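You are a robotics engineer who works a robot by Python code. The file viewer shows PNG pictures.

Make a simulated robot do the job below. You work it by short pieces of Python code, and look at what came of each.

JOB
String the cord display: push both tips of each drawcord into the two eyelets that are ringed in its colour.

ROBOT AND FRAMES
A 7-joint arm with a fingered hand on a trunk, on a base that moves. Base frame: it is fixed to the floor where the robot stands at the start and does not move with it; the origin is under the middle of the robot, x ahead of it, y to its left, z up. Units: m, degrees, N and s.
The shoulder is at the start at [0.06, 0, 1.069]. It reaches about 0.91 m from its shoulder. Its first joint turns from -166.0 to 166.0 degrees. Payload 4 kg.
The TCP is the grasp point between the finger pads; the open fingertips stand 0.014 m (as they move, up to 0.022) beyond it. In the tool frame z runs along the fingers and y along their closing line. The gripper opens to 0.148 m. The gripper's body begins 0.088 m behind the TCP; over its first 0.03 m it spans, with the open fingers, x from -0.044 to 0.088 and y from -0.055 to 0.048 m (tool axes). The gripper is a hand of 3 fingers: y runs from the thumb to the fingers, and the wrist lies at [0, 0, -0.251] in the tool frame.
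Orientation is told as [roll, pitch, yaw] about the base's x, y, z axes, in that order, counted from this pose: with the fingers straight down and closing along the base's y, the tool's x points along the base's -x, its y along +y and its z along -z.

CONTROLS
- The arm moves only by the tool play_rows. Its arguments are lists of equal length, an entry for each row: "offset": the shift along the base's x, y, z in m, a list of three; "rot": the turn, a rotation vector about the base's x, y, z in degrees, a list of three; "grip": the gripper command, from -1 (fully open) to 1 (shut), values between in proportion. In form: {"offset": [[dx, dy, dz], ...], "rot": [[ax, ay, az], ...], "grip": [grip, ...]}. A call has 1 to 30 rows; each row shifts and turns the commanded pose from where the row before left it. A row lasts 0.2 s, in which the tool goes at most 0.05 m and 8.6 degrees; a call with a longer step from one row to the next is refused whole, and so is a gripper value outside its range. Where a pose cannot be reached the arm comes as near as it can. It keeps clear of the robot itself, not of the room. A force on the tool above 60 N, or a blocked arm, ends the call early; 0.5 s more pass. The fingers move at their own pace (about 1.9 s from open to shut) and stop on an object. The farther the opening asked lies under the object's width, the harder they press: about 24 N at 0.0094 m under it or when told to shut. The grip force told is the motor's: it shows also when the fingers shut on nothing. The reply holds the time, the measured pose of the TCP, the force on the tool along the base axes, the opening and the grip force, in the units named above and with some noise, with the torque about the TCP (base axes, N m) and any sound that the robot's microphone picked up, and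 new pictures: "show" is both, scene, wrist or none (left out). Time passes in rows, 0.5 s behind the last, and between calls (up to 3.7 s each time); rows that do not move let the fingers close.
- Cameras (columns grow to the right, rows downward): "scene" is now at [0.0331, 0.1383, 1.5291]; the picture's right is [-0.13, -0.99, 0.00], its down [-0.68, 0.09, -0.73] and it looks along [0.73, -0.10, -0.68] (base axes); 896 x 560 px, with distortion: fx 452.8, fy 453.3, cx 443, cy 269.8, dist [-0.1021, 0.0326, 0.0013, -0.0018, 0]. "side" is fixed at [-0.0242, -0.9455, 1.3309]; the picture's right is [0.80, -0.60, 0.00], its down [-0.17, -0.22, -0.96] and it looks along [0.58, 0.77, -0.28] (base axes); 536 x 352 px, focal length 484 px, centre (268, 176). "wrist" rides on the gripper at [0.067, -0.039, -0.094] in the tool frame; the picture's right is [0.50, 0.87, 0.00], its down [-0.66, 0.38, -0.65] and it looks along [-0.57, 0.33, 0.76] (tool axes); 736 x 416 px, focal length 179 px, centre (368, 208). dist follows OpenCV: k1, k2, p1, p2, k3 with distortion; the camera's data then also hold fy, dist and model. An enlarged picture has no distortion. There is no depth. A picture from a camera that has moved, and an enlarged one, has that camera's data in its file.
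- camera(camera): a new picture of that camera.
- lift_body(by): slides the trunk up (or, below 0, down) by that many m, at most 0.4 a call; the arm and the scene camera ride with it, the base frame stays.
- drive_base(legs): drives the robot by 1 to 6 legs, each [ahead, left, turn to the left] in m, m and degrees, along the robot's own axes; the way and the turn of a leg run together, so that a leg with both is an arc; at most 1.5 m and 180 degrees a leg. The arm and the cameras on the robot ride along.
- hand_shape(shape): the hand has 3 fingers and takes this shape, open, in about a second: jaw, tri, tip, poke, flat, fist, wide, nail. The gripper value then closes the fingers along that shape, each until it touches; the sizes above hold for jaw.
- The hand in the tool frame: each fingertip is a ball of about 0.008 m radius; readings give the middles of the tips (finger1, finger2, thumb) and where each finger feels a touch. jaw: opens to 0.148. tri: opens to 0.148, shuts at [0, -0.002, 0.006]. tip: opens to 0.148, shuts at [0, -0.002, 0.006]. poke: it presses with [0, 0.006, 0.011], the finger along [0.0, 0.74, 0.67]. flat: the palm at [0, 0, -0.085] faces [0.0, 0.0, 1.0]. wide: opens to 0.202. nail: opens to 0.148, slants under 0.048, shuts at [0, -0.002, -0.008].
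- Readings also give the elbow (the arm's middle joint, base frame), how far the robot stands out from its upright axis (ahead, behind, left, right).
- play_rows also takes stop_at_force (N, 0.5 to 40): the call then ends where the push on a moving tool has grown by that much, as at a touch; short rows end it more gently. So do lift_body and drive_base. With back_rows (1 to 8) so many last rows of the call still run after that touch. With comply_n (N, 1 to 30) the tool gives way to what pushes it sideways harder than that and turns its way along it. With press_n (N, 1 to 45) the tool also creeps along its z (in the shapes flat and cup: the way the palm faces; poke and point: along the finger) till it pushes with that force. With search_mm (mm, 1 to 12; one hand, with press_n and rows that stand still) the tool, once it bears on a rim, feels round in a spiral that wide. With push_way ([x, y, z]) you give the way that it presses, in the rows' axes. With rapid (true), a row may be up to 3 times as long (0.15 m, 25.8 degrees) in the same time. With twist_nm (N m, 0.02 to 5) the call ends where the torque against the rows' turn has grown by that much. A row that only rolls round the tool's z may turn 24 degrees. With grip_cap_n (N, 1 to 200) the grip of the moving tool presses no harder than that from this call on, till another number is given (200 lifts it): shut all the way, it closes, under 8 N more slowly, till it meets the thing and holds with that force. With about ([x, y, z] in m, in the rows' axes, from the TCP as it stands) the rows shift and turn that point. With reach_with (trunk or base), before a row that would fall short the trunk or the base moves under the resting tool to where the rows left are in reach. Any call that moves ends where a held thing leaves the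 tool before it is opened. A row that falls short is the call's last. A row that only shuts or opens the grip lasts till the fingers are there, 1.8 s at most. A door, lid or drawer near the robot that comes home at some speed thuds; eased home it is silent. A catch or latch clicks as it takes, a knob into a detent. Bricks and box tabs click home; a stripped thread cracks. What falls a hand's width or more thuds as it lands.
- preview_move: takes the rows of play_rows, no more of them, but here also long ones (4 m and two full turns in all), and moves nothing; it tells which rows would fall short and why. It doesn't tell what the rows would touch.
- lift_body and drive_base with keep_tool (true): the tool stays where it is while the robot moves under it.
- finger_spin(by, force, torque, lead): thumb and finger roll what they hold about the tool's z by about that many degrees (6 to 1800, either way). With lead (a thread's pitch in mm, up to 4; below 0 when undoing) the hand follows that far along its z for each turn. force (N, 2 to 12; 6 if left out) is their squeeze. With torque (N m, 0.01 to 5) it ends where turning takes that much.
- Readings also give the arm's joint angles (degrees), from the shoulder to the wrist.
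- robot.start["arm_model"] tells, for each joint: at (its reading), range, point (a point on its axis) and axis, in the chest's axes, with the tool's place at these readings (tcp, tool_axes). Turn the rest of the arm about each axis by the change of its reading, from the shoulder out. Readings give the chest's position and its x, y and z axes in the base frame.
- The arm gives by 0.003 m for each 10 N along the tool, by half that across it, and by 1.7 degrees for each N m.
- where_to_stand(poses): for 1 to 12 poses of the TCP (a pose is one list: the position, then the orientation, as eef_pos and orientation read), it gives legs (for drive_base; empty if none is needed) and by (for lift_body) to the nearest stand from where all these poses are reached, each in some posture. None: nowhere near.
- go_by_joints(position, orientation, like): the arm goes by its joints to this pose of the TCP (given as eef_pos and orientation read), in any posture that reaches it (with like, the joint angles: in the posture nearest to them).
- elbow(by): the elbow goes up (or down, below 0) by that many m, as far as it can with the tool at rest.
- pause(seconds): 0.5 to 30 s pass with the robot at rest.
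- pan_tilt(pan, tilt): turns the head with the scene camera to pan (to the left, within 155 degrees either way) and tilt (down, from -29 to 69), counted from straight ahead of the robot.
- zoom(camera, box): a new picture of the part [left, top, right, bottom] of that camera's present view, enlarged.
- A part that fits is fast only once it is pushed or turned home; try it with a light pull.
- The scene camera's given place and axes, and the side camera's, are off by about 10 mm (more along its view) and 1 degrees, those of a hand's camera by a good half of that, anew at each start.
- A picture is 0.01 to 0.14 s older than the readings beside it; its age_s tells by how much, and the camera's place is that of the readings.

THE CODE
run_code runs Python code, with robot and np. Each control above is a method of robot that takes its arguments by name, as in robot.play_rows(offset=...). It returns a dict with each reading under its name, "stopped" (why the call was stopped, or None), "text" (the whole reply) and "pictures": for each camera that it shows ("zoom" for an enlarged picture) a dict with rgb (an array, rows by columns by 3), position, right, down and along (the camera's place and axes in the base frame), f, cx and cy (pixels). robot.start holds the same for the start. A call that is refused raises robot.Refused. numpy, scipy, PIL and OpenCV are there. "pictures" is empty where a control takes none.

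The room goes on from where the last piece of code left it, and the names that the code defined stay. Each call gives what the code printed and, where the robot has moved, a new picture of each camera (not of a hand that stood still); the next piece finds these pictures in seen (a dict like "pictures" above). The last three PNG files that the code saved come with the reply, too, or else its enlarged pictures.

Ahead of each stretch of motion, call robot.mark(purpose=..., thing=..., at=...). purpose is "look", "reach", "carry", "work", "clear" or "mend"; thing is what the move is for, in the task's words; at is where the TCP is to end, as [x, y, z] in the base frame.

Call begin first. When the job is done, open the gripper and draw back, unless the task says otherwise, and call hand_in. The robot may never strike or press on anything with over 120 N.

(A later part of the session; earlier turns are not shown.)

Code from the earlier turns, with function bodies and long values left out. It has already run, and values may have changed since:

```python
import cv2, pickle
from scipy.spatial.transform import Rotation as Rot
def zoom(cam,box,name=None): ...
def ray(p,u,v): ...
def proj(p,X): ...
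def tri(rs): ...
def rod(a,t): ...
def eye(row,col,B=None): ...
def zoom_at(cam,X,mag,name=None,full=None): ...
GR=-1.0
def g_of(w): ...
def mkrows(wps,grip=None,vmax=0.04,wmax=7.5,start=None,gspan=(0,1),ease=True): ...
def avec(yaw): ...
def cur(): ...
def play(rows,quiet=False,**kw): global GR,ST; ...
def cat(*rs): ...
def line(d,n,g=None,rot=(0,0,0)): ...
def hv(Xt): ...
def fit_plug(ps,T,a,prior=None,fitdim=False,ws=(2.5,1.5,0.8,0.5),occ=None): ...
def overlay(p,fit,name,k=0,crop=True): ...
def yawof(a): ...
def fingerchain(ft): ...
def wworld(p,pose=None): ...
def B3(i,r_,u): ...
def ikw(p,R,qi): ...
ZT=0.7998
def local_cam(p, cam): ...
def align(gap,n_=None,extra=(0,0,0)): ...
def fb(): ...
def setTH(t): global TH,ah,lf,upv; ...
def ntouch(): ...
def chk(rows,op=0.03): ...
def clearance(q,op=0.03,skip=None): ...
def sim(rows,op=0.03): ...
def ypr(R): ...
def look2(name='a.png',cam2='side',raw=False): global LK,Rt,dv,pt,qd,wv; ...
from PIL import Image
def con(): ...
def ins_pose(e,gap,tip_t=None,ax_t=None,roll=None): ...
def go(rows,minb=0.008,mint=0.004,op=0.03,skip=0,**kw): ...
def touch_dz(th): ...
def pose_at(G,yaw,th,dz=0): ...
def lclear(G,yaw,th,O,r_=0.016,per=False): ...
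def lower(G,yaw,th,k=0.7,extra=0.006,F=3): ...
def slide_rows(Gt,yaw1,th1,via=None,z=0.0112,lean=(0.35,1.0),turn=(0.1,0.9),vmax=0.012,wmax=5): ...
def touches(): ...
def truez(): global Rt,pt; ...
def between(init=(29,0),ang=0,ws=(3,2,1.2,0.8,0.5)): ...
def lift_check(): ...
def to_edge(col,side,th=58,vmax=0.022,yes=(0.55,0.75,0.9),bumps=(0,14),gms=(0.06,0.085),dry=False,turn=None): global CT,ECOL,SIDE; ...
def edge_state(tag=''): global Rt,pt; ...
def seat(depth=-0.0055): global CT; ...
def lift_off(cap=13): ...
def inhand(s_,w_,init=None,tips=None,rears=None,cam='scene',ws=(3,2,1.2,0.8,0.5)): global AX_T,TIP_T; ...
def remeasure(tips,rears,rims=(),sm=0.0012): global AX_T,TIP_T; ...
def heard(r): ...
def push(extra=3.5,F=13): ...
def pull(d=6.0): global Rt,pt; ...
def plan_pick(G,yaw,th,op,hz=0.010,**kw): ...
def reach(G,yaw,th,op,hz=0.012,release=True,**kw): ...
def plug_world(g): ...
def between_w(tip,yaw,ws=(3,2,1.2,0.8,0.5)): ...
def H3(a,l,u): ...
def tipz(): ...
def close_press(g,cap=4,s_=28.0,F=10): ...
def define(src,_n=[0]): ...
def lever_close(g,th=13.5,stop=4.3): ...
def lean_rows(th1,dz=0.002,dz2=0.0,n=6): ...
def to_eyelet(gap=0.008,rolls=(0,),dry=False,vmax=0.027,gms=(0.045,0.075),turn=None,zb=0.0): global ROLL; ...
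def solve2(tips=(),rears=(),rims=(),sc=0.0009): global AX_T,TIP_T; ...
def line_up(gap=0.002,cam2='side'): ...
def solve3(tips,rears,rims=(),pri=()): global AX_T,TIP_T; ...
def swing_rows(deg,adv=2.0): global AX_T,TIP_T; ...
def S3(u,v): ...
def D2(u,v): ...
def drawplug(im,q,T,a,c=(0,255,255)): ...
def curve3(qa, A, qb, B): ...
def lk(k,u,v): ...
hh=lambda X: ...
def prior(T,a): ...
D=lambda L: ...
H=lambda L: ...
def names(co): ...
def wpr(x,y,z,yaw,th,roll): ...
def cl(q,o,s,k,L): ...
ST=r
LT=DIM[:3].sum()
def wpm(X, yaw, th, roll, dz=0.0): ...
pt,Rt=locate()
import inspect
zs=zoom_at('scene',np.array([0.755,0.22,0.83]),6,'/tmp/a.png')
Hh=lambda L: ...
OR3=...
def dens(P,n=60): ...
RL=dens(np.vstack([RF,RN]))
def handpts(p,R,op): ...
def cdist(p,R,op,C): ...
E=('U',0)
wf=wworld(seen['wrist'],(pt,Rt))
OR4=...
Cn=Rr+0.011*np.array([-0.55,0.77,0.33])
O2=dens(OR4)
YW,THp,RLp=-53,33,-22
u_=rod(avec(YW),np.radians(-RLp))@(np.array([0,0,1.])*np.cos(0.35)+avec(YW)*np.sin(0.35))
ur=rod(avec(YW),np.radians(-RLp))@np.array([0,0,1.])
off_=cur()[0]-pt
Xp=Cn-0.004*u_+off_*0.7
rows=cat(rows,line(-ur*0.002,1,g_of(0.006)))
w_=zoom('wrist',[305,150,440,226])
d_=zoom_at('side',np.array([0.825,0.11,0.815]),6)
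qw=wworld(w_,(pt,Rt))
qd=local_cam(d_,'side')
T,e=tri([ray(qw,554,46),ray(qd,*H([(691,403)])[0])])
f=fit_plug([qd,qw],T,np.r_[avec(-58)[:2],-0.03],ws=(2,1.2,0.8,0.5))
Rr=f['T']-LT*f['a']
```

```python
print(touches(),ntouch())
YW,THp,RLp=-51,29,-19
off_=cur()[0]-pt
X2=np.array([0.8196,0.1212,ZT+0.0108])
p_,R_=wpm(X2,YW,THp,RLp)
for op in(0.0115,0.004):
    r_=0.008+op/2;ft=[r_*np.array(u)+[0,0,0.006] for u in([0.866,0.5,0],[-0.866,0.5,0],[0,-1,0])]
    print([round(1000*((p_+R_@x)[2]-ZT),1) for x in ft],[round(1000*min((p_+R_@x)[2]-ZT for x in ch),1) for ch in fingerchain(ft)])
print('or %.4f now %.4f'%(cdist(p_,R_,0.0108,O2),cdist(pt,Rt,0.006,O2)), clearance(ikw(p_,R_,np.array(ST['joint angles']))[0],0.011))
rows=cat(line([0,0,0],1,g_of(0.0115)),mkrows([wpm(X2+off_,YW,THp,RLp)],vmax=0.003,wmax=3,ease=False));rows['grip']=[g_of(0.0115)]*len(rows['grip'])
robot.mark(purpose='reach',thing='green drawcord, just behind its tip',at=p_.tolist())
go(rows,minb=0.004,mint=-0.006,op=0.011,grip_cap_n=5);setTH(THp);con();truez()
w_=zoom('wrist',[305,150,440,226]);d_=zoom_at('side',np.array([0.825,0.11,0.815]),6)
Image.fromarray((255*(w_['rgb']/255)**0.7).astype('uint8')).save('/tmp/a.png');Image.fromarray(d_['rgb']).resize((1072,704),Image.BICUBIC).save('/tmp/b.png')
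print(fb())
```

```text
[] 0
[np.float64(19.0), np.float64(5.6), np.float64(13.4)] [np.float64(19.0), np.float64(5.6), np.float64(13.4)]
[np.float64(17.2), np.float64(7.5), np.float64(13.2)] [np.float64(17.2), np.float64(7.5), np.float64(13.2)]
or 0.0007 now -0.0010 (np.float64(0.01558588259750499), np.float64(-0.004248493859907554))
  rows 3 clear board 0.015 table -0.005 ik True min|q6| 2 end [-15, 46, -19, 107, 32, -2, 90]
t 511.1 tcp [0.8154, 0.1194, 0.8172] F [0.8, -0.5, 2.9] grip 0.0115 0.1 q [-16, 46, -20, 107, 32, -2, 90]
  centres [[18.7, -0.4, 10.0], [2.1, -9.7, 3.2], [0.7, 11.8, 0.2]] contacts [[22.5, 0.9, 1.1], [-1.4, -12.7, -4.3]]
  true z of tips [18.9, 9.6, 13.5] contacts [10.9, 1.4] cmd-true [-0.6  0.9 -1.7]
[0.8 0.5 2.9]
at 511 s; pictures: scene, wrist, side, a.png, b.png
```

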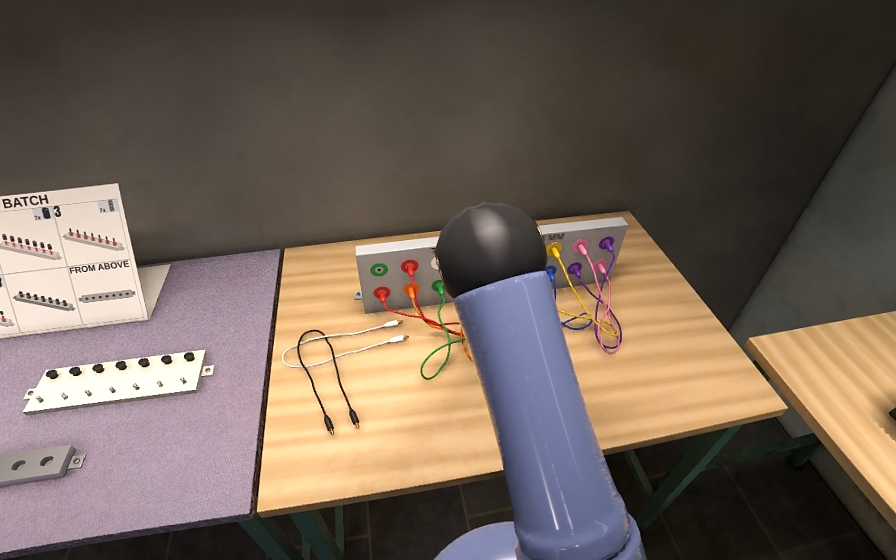

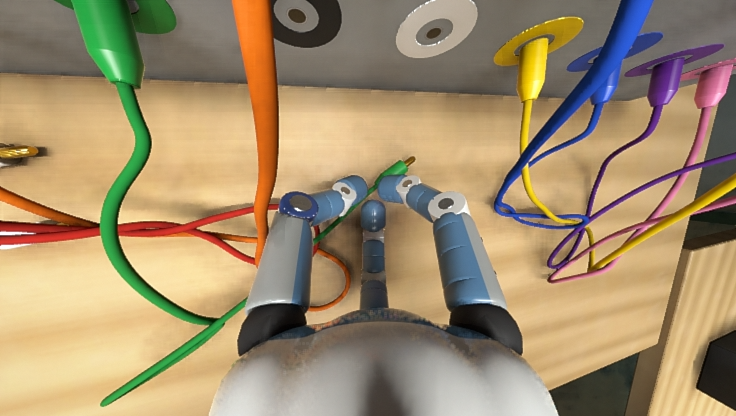

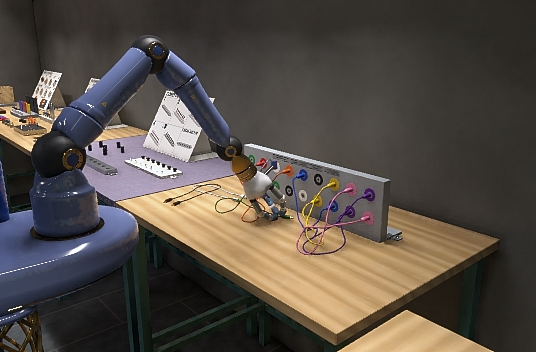

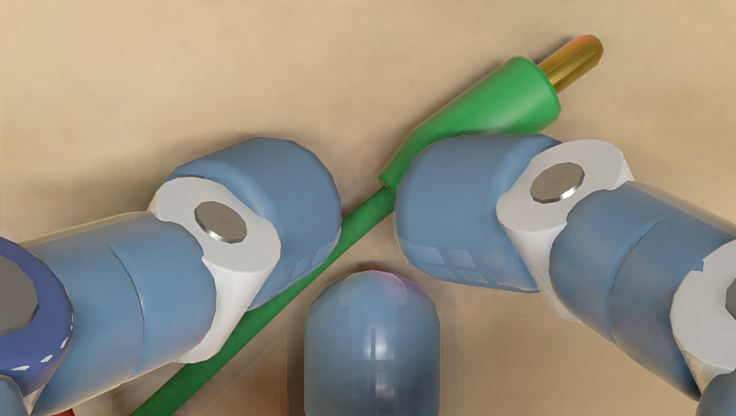

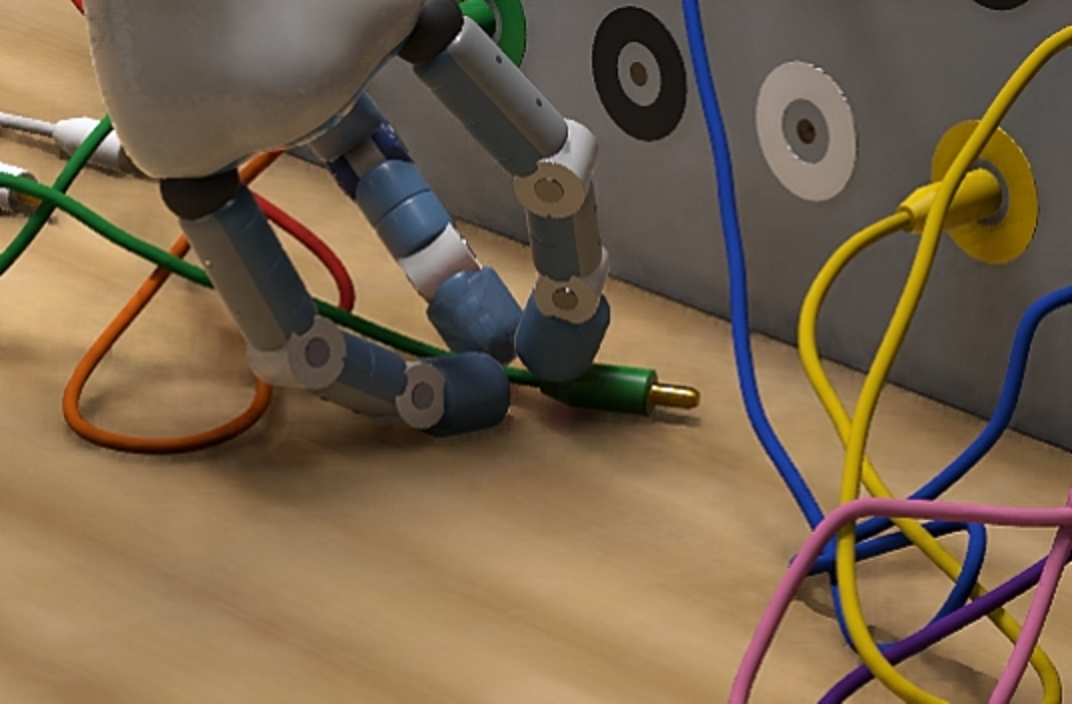

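```python
RL2=dens(np.array([[0.8019,0.2265,0.8422],[0.8113,0.2079,0.8342],[0.8128,0.1866,0.8312],[0.8105,0.166,0.829],[0.803,0.151,0.827],[0.792,0.149,0.830],[0.785,0.160,0.836],[0.782,0.178,0.837],[0.783,0.193,0.836]]))
O3=dens(np.vstack([[0.872,0.162,0.922],[0.85,0.170,0.908],[0.8208,0.1796,0.876],OR3[1:]]))
print((proj(qd,RL2[::8])*2).round(0).tolist());print((proj(qd,O3[::6])*2).round(0).tolist())
res=[]
for yaw in(-50,-40,-30,-20):
  for th in(34,38,42,46):
    for roll in(0,-8,-16,-22):
        p_,R_=wpm([0.8185,0.1215,ZT+0.0125],yaw,th,roll);qq,ok=ikw(p_,R_,np.array([-10,45,-15,112,25,-20,95.]))
        c=clearance(qq,0.009);res.append((yaw,th,roll,c[0],c[1],cdist(p_,R_,0.009,O3),cdist(p_,R_,0.009,RL2),qq[5]))
for r_ in res:
    if r_[3]>0.005 and min(r_[5],r_[6])>-0.002:print(np.round(r_,3).tolist())
print('now',cdist(pt,Rt,0.0115,O3),cdist(pt,Rt,0.0115,RL2))
p_,R_=wpm([0.819,0.1223,ZT+0.0146],-53,33,-22);print('before',cdist(p_,R_,0.006,O3),cdist(p_,R_,0.006,RL2))
```

```text
[[190.0, 146.0], [266.0, 189.0], [322.0, 223.0], [359.0, 257.0], [358.0, 279.0], [317.0, 267.0], [262.0, 240.0], [218.0, 222.0]]
[[558.0, -141.0], [478.0, -85.0], [375.0, 30.0], [318.0, 84.0], [265.0, 132.0], [217.0, 177.0], [178.0, 218.0], [141.0, 263.0], [105.0, 316.0], [81.0, 372.0]]
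[-50.0, 34.0, -22.0, 0.027, -0.003, -0.0, 0.004, -11.99]
[-50.0, 38.0, 0.0, 0.012, 0.001, -0.002, 0.0, 23.342]
[-40.0, 34.0, -16.0, 0.022, -0.002, 0.001, -0.002, -8.237]
[-40.0, 34.0, -22.0, 0.032, -0.003, 0.005, 0.0, -15.015]
[-40.0, 38.0, -22.0, 0.036, -0.004, 0.003, -0.002, -20.056]
now -7.495720899835384e-05 0.005870405326664208
before -0.001651987519445319 0.006878235099398125
at 511 s; pictures: none, as the robot has not moved
```

```python
YW,THp,RLp=-42,40,-17
X2=np.array([0.8170,0.1250,ZT+0.0122]);off_=np.array([-0.0006,0.0009,-0.0008])
rows=mkrows([wpm(X2+off_,YW,THp,RLp)],vmax=0.003,wmax=6,ease=False)
robot.mark(purpose='reach',thing='green drawcord, just behind its tip',at=wpm(X2,YW,THp,RLp)[0].tolist())
go(rows,minb=0.004,mint=-0.006,op=0.011,grip_cap_n=5);setTH(THp);con();truez()
w_=zoom('wrist',[305,150,440,226]);d_=zoom_at('side',np.array([0.825,0.11,0.815]),6)
Image.fromarray((255*(w_['rgb']/255)**0.7).astype('uint8')).save('/tmp/a.png');Image.fromarray(d_['rgb']).resize((1072,704),Image.BICUBIC).save('/tmp/b.png')
print(fb())
```

```text
rows 3 clear board 0.019 table -0.005 ik True min|q6| 7 end [-19, 47, -20, 112, 30, -16, 88]
t 512.2 tcp [0.8141, 0.1236, 0.8198] F [-0.3, 0.1, 6.7] grip 0.0111 0.1 q [-20, 46, -21, 112, 30, -15, 87]
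  centres [[16.4, -0.4, 13.4], [1.7, -11.6, 1.3], [0.7, 11.8, 0.3]] contacts [[-0.7, -14.0, -7.1]]
  true z of tips [23.3, 8.5, 14.3] contacts [-0.2] cmd-true [-1.4  0.8 -1.6]
[-0.3 -0.1  6.7]
at 512 s; pictures: scene, wrist, side, a.png, b.png
```

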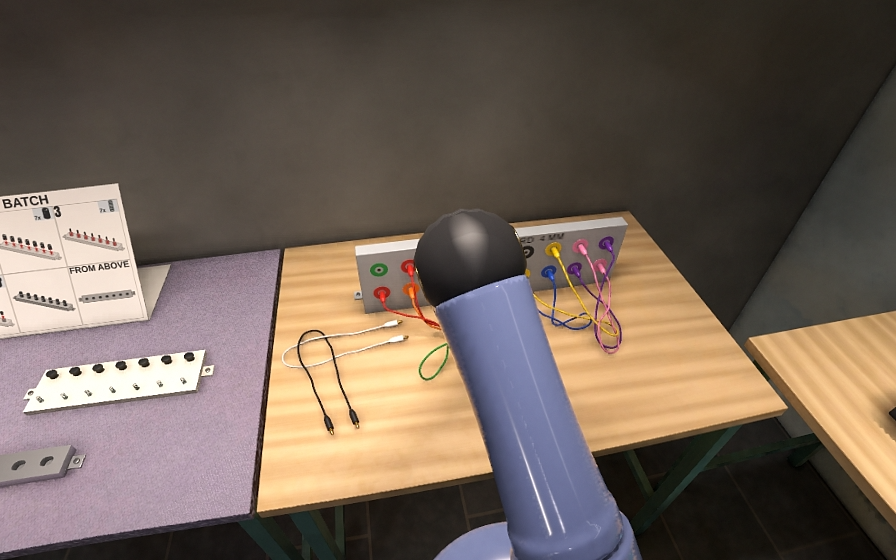

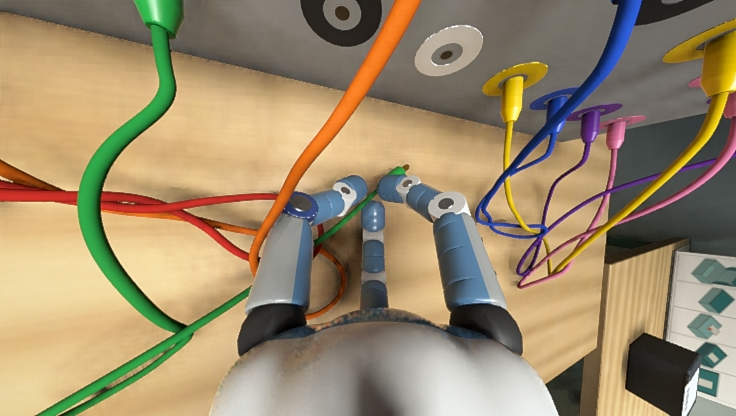

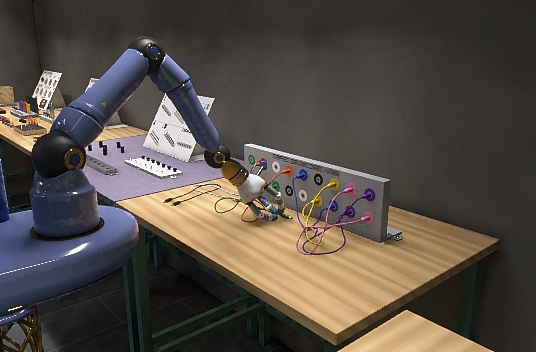

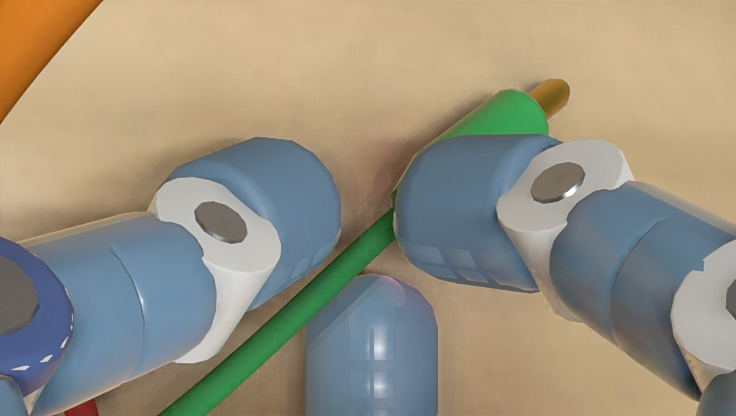

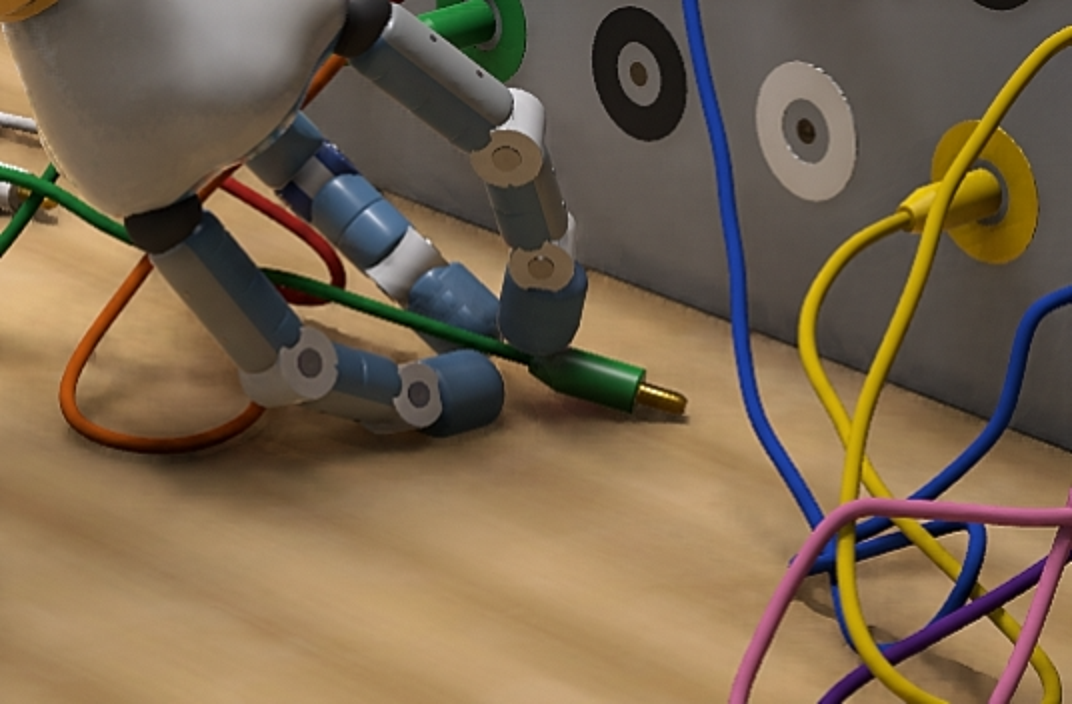

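```python
qw=wworld(w_,(pt,Rt));qd=local_cam(d_,'side')
T,e=tri([ray(qw,564,83),ray(qd,*H([(685,408)])[0])]);print(T,(T[2]-ZT)*1000,e)
f=fit_plug([qd,qw],T,np.r_[avec(-54)[:2],-0.2],ws=(2,1.2,0.8,0.5));Rr=f['T']-LT*f['a'];print(f['T'],f['a'],yawof(f['a']),Rr,(Rr[2]-ZT)*1000,f['n'],f['inl'])
C=curve3(qw,[(390,228),(360,255),(325,285),(280,325),(230,368)],qd,H([(531,360),(500,349),(450,334),(400,317),(340,295),(290,280)]))
m_=midlow();print(m_,(m_[2]-ZT)*1000,np.linalg.norm(m_-Rr));print([hv(Rt.T@(c-pt)) for c in C])
Image.fromarray(np.hstack([cv2.resize(overlay(q_,f,None,k),(500,400)) for k,q_ in enumerate([qd,qw])])).save('/tmp/a.png')
```

```text
[0.8507 0.0831 0.8026] 2.8401439628754632 [np.float64(0.0006292480463194987), np.float64(0.0006292480463194289)]
[0.8504 0.0831 0.8029] [ 0.6125 -0.7683 -0.186 ] -51.44040379036974 [0.8259 0.1138 0.8103] 10.535228498676386 114 88
   (390, 228) [0.8239 0.1178 0.8122] h 12.4 e 0.0
   (360, 255) [0.8196 0.1231 0.8139] h 14.1 e 0.0
   (325, 285) [0.815  0.1288 0.8155] h 15.7 e 0.0
   (280, 325) [0.8092 0.136  0.8178] h 18.0 e 0.0
   (230, 368) [0.8035 0.1433 0.8203] h 20.5 e 0.0
[0.8166 0.127  0.8112] 11.413471398910247 0.016142053413686724
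[array([12.7, -1.4,  2.3]), array([6. , 0. , 3.6]), array([-1.3,  1.6,  4.8]), array([-10.4,   3.7,   6.5]), array([-19.6,   5.9,   8.4])]
at 512 s; pictures: a.png
```

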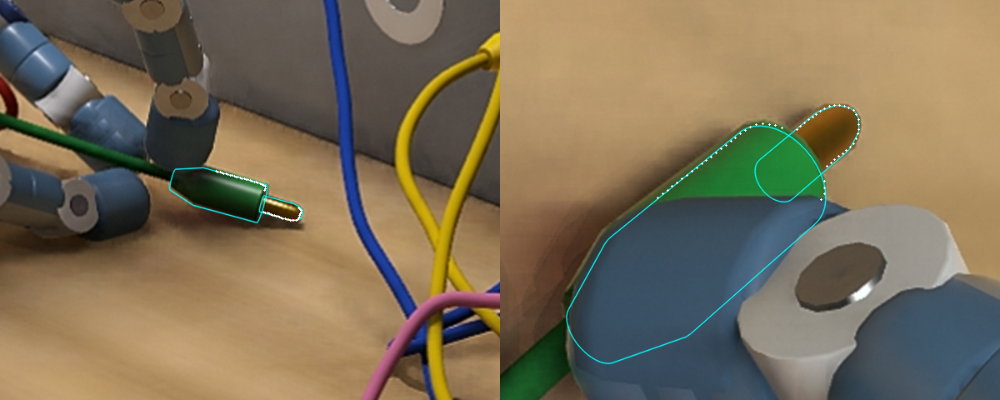

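```python
d=avec(-51)*0.0018+np.array([0,0,-0.0008])
play(cat(line(d,1,g_of(0.006)),line([0,0,0],1,1.0),line([0,0,0],1,1.0)),grip_cap_n=10);con();truez()
w_=zoom('wrist',[305,150,440,226]);d_=zoom_at('side',np.array([0.825,0.11,0.815]),6)
Image.fromarray((255*(w_['rgb']/255)**0.7).astype('uint8')).save('/tmp/a.png');Image.fromarray(d_['rgb']).resize((1072,704),Image.BICUBIC).save('/tmp/b.png')
print(fb())
```

```text
t 513.1 tcp [0.8158, 0.1224, 0.8174] F [0.2, 0.4, -0.1] grip 0.0073 4.7 q [-20, 47, -20, 112, 30, -16, 88]
  centres [[10.6, -0.6, 11.7], [3.4, -8.0, 3.7], [2.6, 8.1, 3.3]] contacts []
  true z of tips [19.5, 9.7, 13.9] contacts [] cmd-true [-2.1  0.6 -0.2]
[-0.1  0.1  0.2]
at 513 s; pictures: scene, wrist, side, a.png, b.png
```

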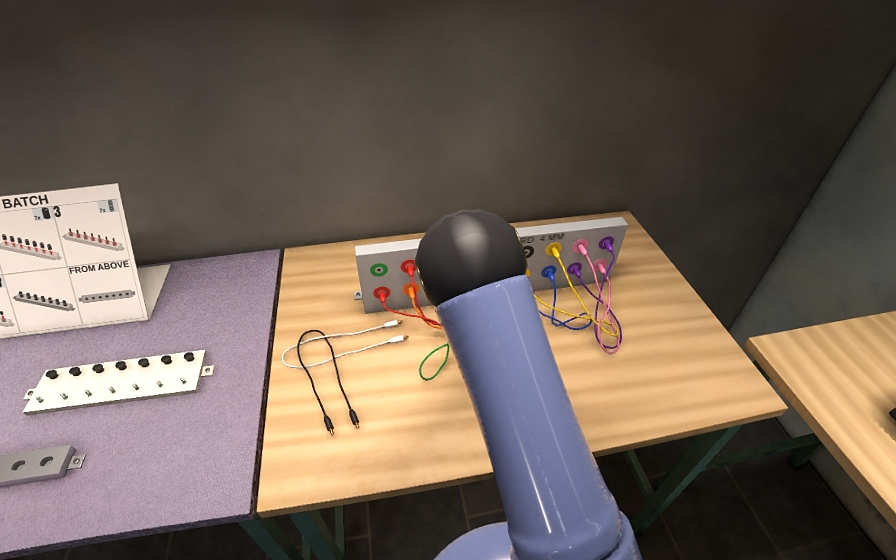

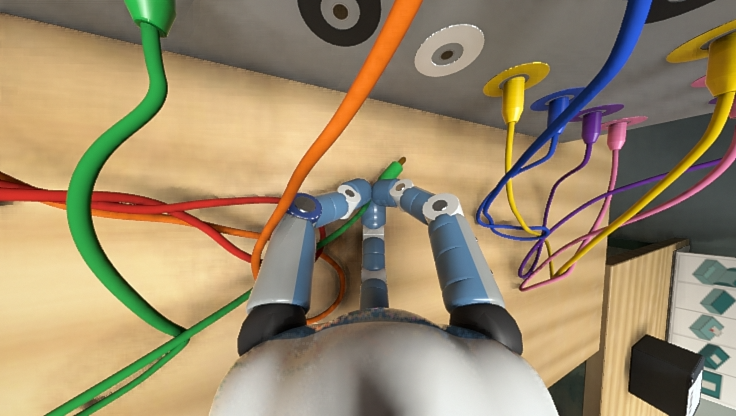

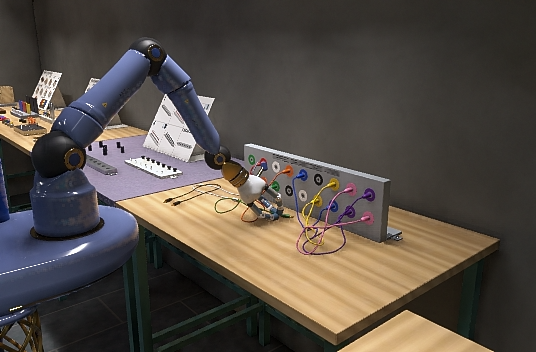

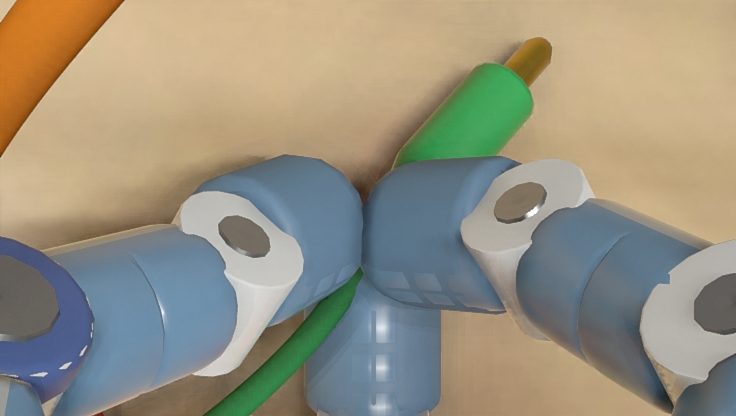

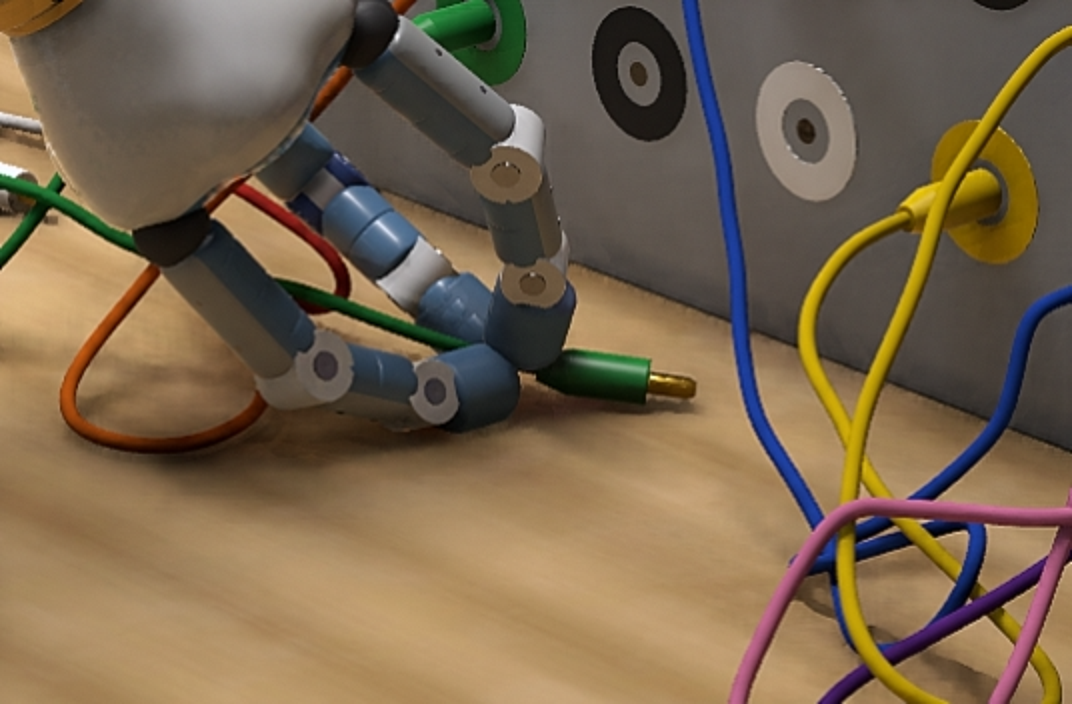

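```python
hand_fit(w_,d_,[H([(696,386)])[0],(547,42)])
print(ST['text'][:900])
print(eye(*E),ins_pose(E,0.012,roll=0)[0],ypr(ins_pose(E,0.012,roll=0)[1]))
```

```text
click [  46.  -257.   119.1] e 0.2 [ 0.689   0.7139 -0.1246]
  hole-tip [  46.1 -257.2  120.2] axis [ 0.7126  0.6935 -0.1056] in hand [55.7 -2.8 -3.7] [15.9 -2.4  0.6] 163 117
t: 513.1
eef_pos: [0.8158, 0.1224, 0.8174]
orientation: [4.3, 42.7, 163.5]
wrist_force: [0.2, 0.4, -0.1]
mean force: [-0.14, -0.08, 0.19]
torque: [-0.02, -0.02, 0.0]
grip_width: 0.0073
grip_force: 4.7
shape: jaw
fingertips: [[0.0062, 0.0043, 0.0036], [-0.0067, 0.0054, 0.0051], [0.0006, -0.009, 0.005]]
joint angles: [-19.6, 46.9, -20.0, 111.9, 30.2, -16.0, 87.5]
elbow: [0.4936, 0.2411, 1.2762]
joints allow a turn about the tool's z of: [190.0, -360.0]
trunk travel left (down, up): [-0.506, 0.084]
robot x, y, heading: [0.1773, 0.1556, 0.7]
stands out: [0.66, 0.343, 0.326, 0.293]
chest position: [0.1749, 0.1605, 1.0709]
chest axes: [[0.9999, 0.0129, -0.0001], [-0.0129, 0.9999, -0.0001], [0.0001, 0.0001, 1.0]]
head pan, tilt: [-7.7, 42.9]
[0.8884 0.3476 0.9241] [0.822  0.3458 0.9316] [3.9873 6.258  0.0561]
at 513 s; pictures: a.png
```

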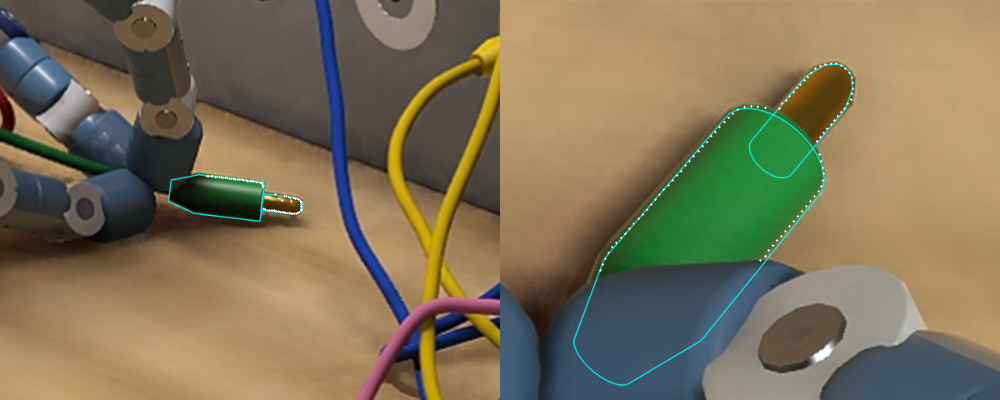

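```python
W=[wpr(0.806,0.119,0.850,-42,40,-17),wpr(0.780,0.128,0.905,-32,44,-12),wpr(0.768,0.19,0.945,-14,48,-4),wpr(0.778,0.285,0.948,0,49,0)]
rows=carry_by(W,gap=0.02,roll=0,dry=True,vmax=0.028)
o,Q=sim(rows,0.006);print(Q[:,5].round())
p_,R_=cur()
for o_,w_2 in zip(rows['offset'],rows['rot']):
    p_=p_+o_;R_=Rot.from_rotvec(w_2,degrees=True).as_matrix()@R_;print(p_.round(3),'%.3f'%(cdist(p_,R_,0.004,O3)),end='; ')
carry_by(W,gap=0.02,roll=0,vmax=0.028);print(fb())
```

```text
rows 14 board 0.038 table 0.010 ik True q6 6 margin 20 step 5 [-45.  35. -28. 111.  20.  -6.  64.]
  tip gap [51 58 66 76 79 80 78 74 70 63 56 43 28 20]
[-16. -15. -13. -13. -13. -13. -13. -13. -13. -13. -12. -11.  -9.  -7.  -6.]
[0.813 0.119 0.832] -0.000; [0.806 0.115 0.858] 0.012; [0.796 0.117 0.883] 0.028; [0.783 0.123 0.908] 0.044; [0.776 0.136 0.929] 0.057; [0.771 0.158 0.945] 0.065; [0.769 0.184 0.954] 0.074; [0.77  0.211 0.956] 0.080; [0.772 0.239 0.957] 0.090; [0.776 0.266 0.958] 0.102; [0.781 0.293 0.957] 0.116; [0.792 0.317 0.95 ] 0.126; [0.807 0.337 0.937] 0.133; [0.814 0.345 0.932] 0.135;   rows 14 clear board 0.038 table 0.010 ik True min|q6| 6 end [-45, 35, -28, 111, 20, -6, 64]
t 516.4 tcp [0.817, 0.3448, 0.9328] F [0.3, 0.3, 0.6] grip 0.0051 4.5 q [-45, 35, -28, 110, 23, -6, 61]
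  centres [[9.4, -0.4, 10.2], [3.4, -8.0, 3.7], [2.6, 8.1, 3.3]] contacts []
  only 2 eyelets
hole - tip [17.2 -1.6 -0.2] axis [1.     0.0062 0.002 ] cmd-true [-2.8 -1.2 -0.1]
[ 0.3 -0.3  0.6]
at 516 s; pictures: scene, wrist, side, a.png
```

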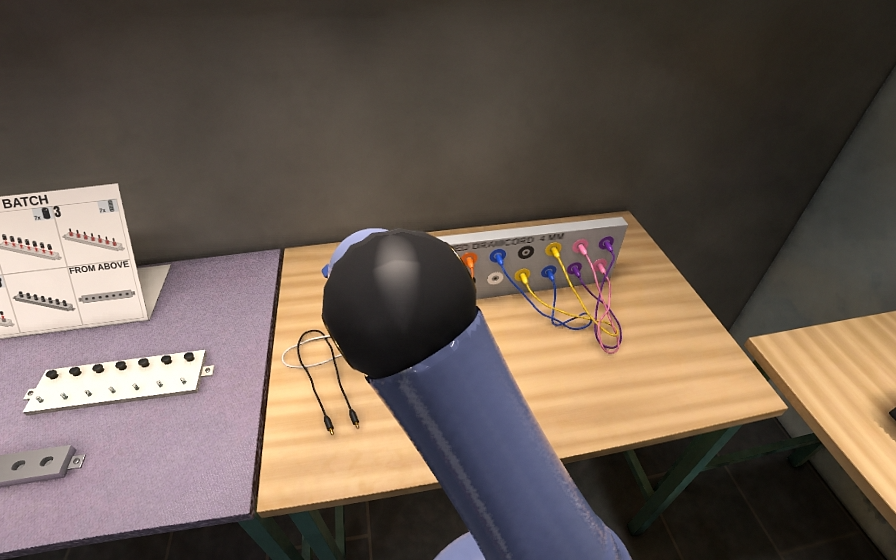

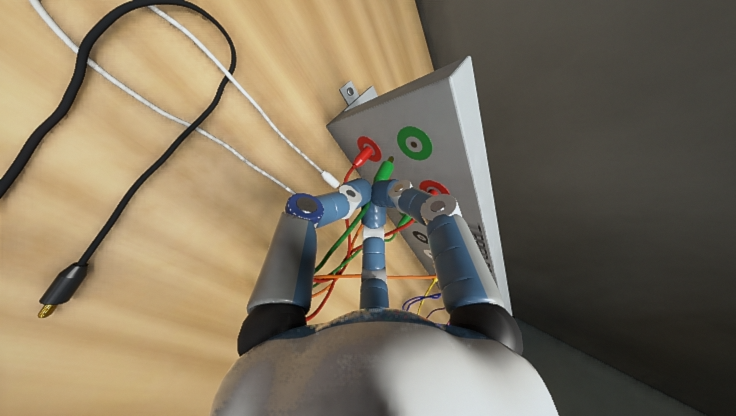

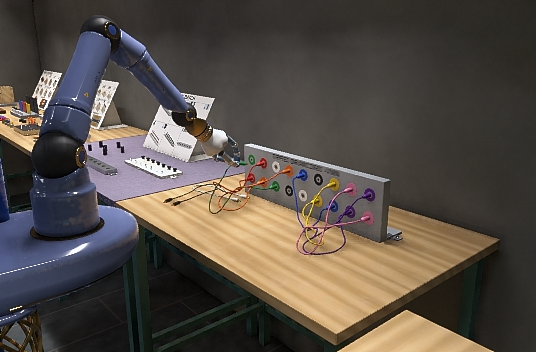

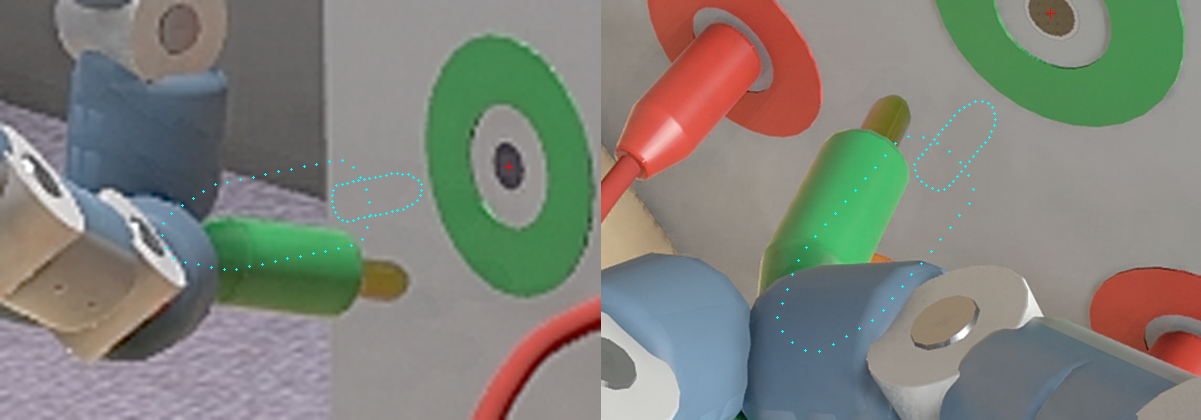

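```python
refit([(0,409,282),(1,896,96)])
zd=zoom_at('side',np.array([0.78,0.26,0.86]),3.5);Image.fromarray(zd['rgb']).resize((1072,704),Image.BICUBIC).save('/tmp/b.png')
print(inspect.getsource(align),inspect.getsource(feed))
```

```text
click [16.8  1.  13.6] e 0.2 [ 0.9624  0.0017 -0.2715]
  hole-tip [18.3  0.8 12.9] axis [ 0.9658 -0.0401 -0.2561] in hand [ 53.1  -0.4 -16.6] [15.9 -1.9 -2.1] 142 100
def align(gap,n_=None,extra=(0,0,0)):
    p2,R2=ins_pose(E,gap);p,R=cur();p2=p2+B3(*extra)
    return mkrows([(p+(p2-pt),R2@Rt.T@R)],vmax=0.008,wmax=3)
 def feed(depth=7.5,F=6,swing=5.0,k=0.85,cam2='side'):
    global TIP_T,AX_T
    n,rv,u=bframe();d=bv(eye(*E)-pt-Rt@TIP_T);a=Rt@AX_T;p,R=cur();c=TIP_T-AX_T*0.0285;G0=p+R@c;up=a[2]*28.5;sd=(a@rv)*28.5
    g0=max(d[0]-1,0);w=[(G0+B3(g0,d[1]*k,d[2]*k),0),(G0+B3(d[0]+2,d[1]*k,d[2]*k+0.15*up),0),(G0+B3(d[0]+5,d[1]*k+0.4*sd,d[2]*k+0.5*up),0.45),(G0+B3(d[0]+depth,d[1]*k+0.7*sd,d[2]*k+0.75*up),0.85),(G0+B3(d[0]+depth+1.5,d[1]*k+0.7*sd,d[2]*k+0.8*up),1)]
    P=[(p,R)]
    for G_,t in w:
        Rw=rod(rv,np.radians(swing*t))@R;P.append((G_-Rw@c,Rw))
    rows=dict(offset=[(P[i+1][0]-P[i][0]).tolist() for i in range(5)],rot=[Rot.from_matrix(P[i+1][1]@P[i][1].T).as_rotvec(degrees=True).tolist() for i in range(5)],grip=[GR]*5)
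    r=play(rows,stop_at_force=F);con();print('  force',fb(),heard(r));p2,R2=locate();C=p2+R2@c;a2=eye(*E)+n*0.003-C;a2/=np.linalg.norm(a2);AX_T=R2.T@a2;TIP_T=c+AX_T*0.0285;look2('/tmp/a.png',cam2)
at 516 s; pictures: a.png, b.png
```

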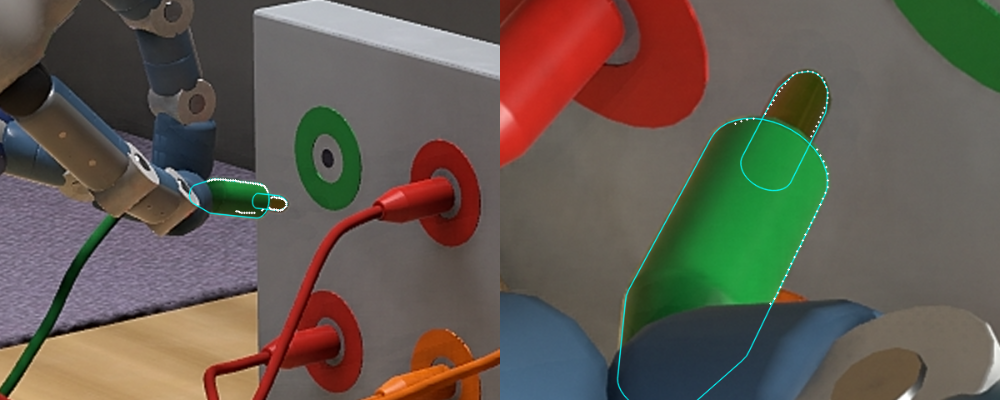

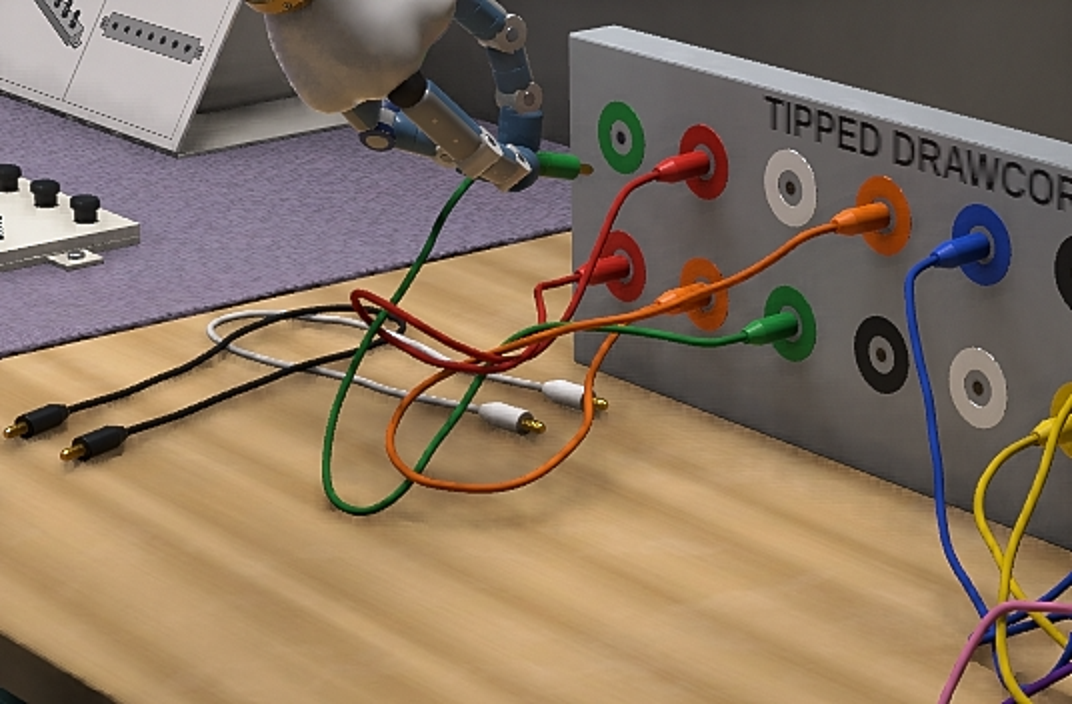

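```python
rows=align(0.003);chk(rows,0.006);line_up(0.003);refit(name='/tmp/b.png')
```

```text
rows 7 clear board 0.042 table 0.110 ik True min|q6| 8 end [-46, 39, -26, 116, 25, -30, 65]
t 518.4 tcp [0.8259, 0.3458, 0.9308] F [0.4, -0.5, -0.5] grip 0.0051 4.7 q [-48, 40, -29, 116, 25, -29, 67]
  centres [[9.4, -0.4, 10.2], [3.4, -8.0, 3.7], [2.6, 8.1, 3.3]] contacts []
hole - tip [ 5.6 -0.  -0.6] axis [ 1.     -0.0025 -0.0011] cmd-true [-0.2 -1.3 -0.8]
  hole-tip [ 5.8 -0.1 -0.4] axis [ 0.9989 -0.0226 -0.0414] in hand [ 52.8  -0.5 -16.7] [16.2 -2.8 -0.8] 174 91
at 518 s; pictures: scene, wrist, side, a.png, b.png
```

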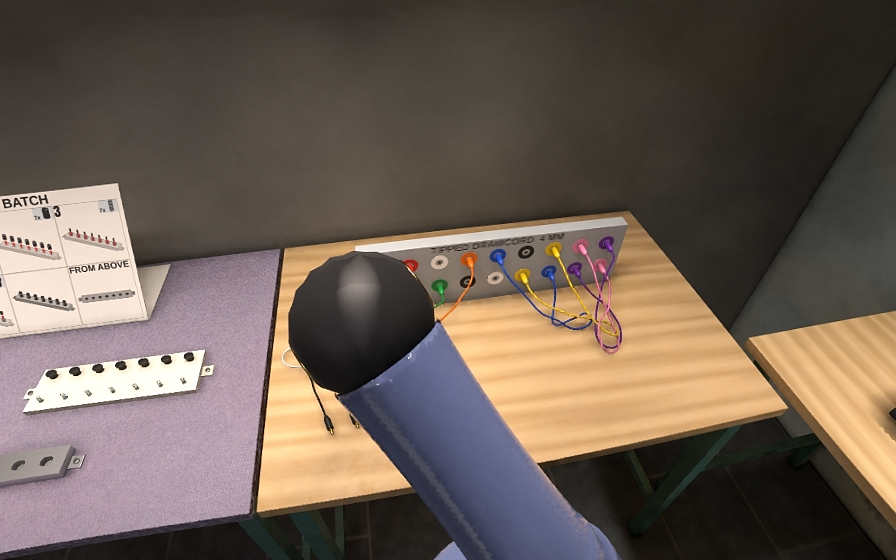

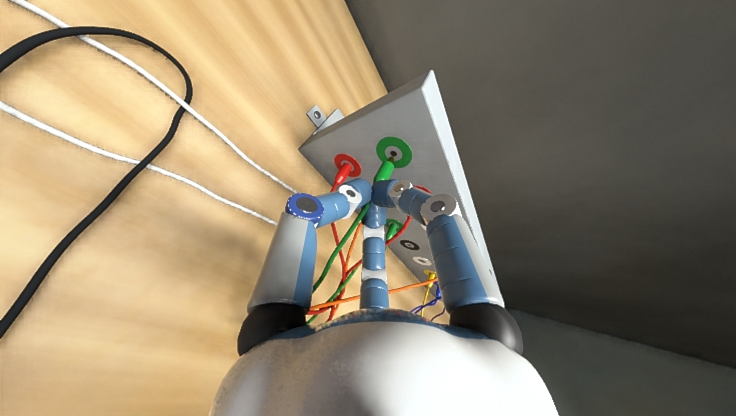

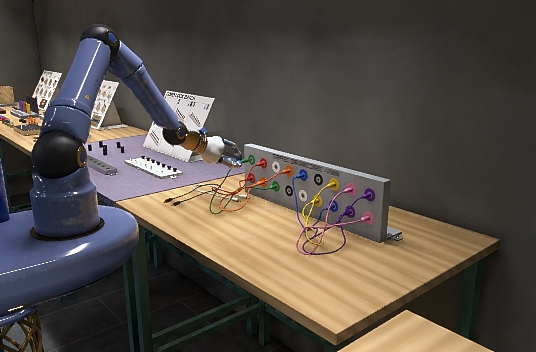

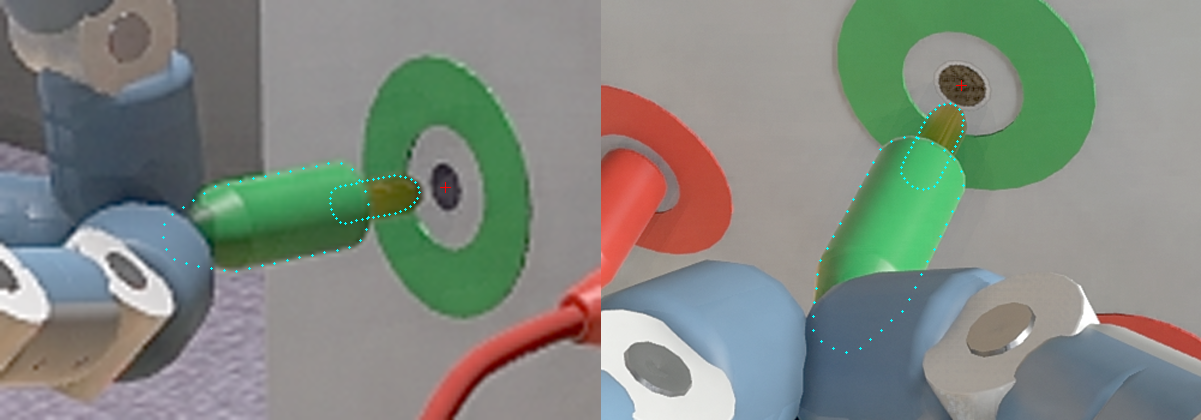

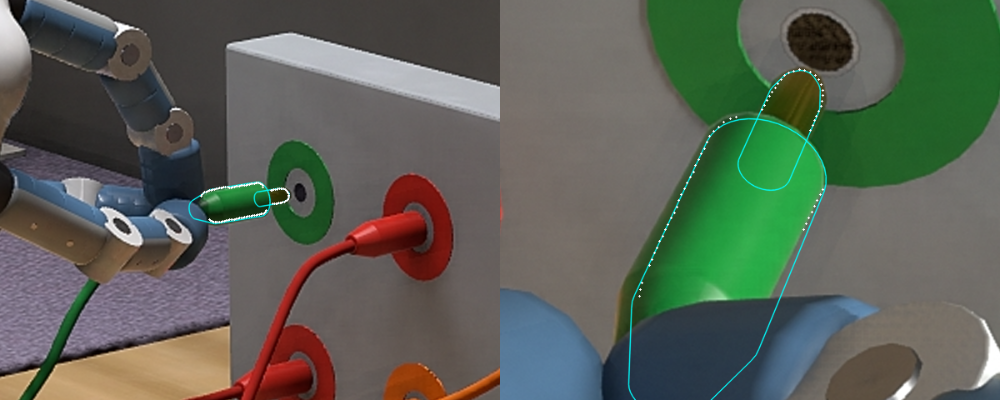

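```python
r=play(cat(line(B3(4.5,-0.1,-0.2),2),line(B3(4,0,-0.2),2),line(B3(4,0.3,-0.8),2)),stop_at_force=5);con();print('  force',fb(),heard(r));look2('/tmp/a.png')
```

```text
t 520.2 tcp [0.8376, 0.3467, 0.9303] F [-3.6, -0.1, -0.8] grip 0.0049 9.9 q [-47, 41, -28, 113, 25, -28, 66]
  centres [[9.4, -0.4, 10.2], [3.8, -7.0, 4.5], [2.7, 6.9, 4.2]] contacts []
  force [-3.6 -0.1 -0.8] []
hole - tip [-6.4  0.1  0.7] axis [ 0.9989 -0.0226 -0.0422] cmd-true [ 0.1 -1.  -0.9]
at 520 s; pictures: scene, wrist, side, a.png
```

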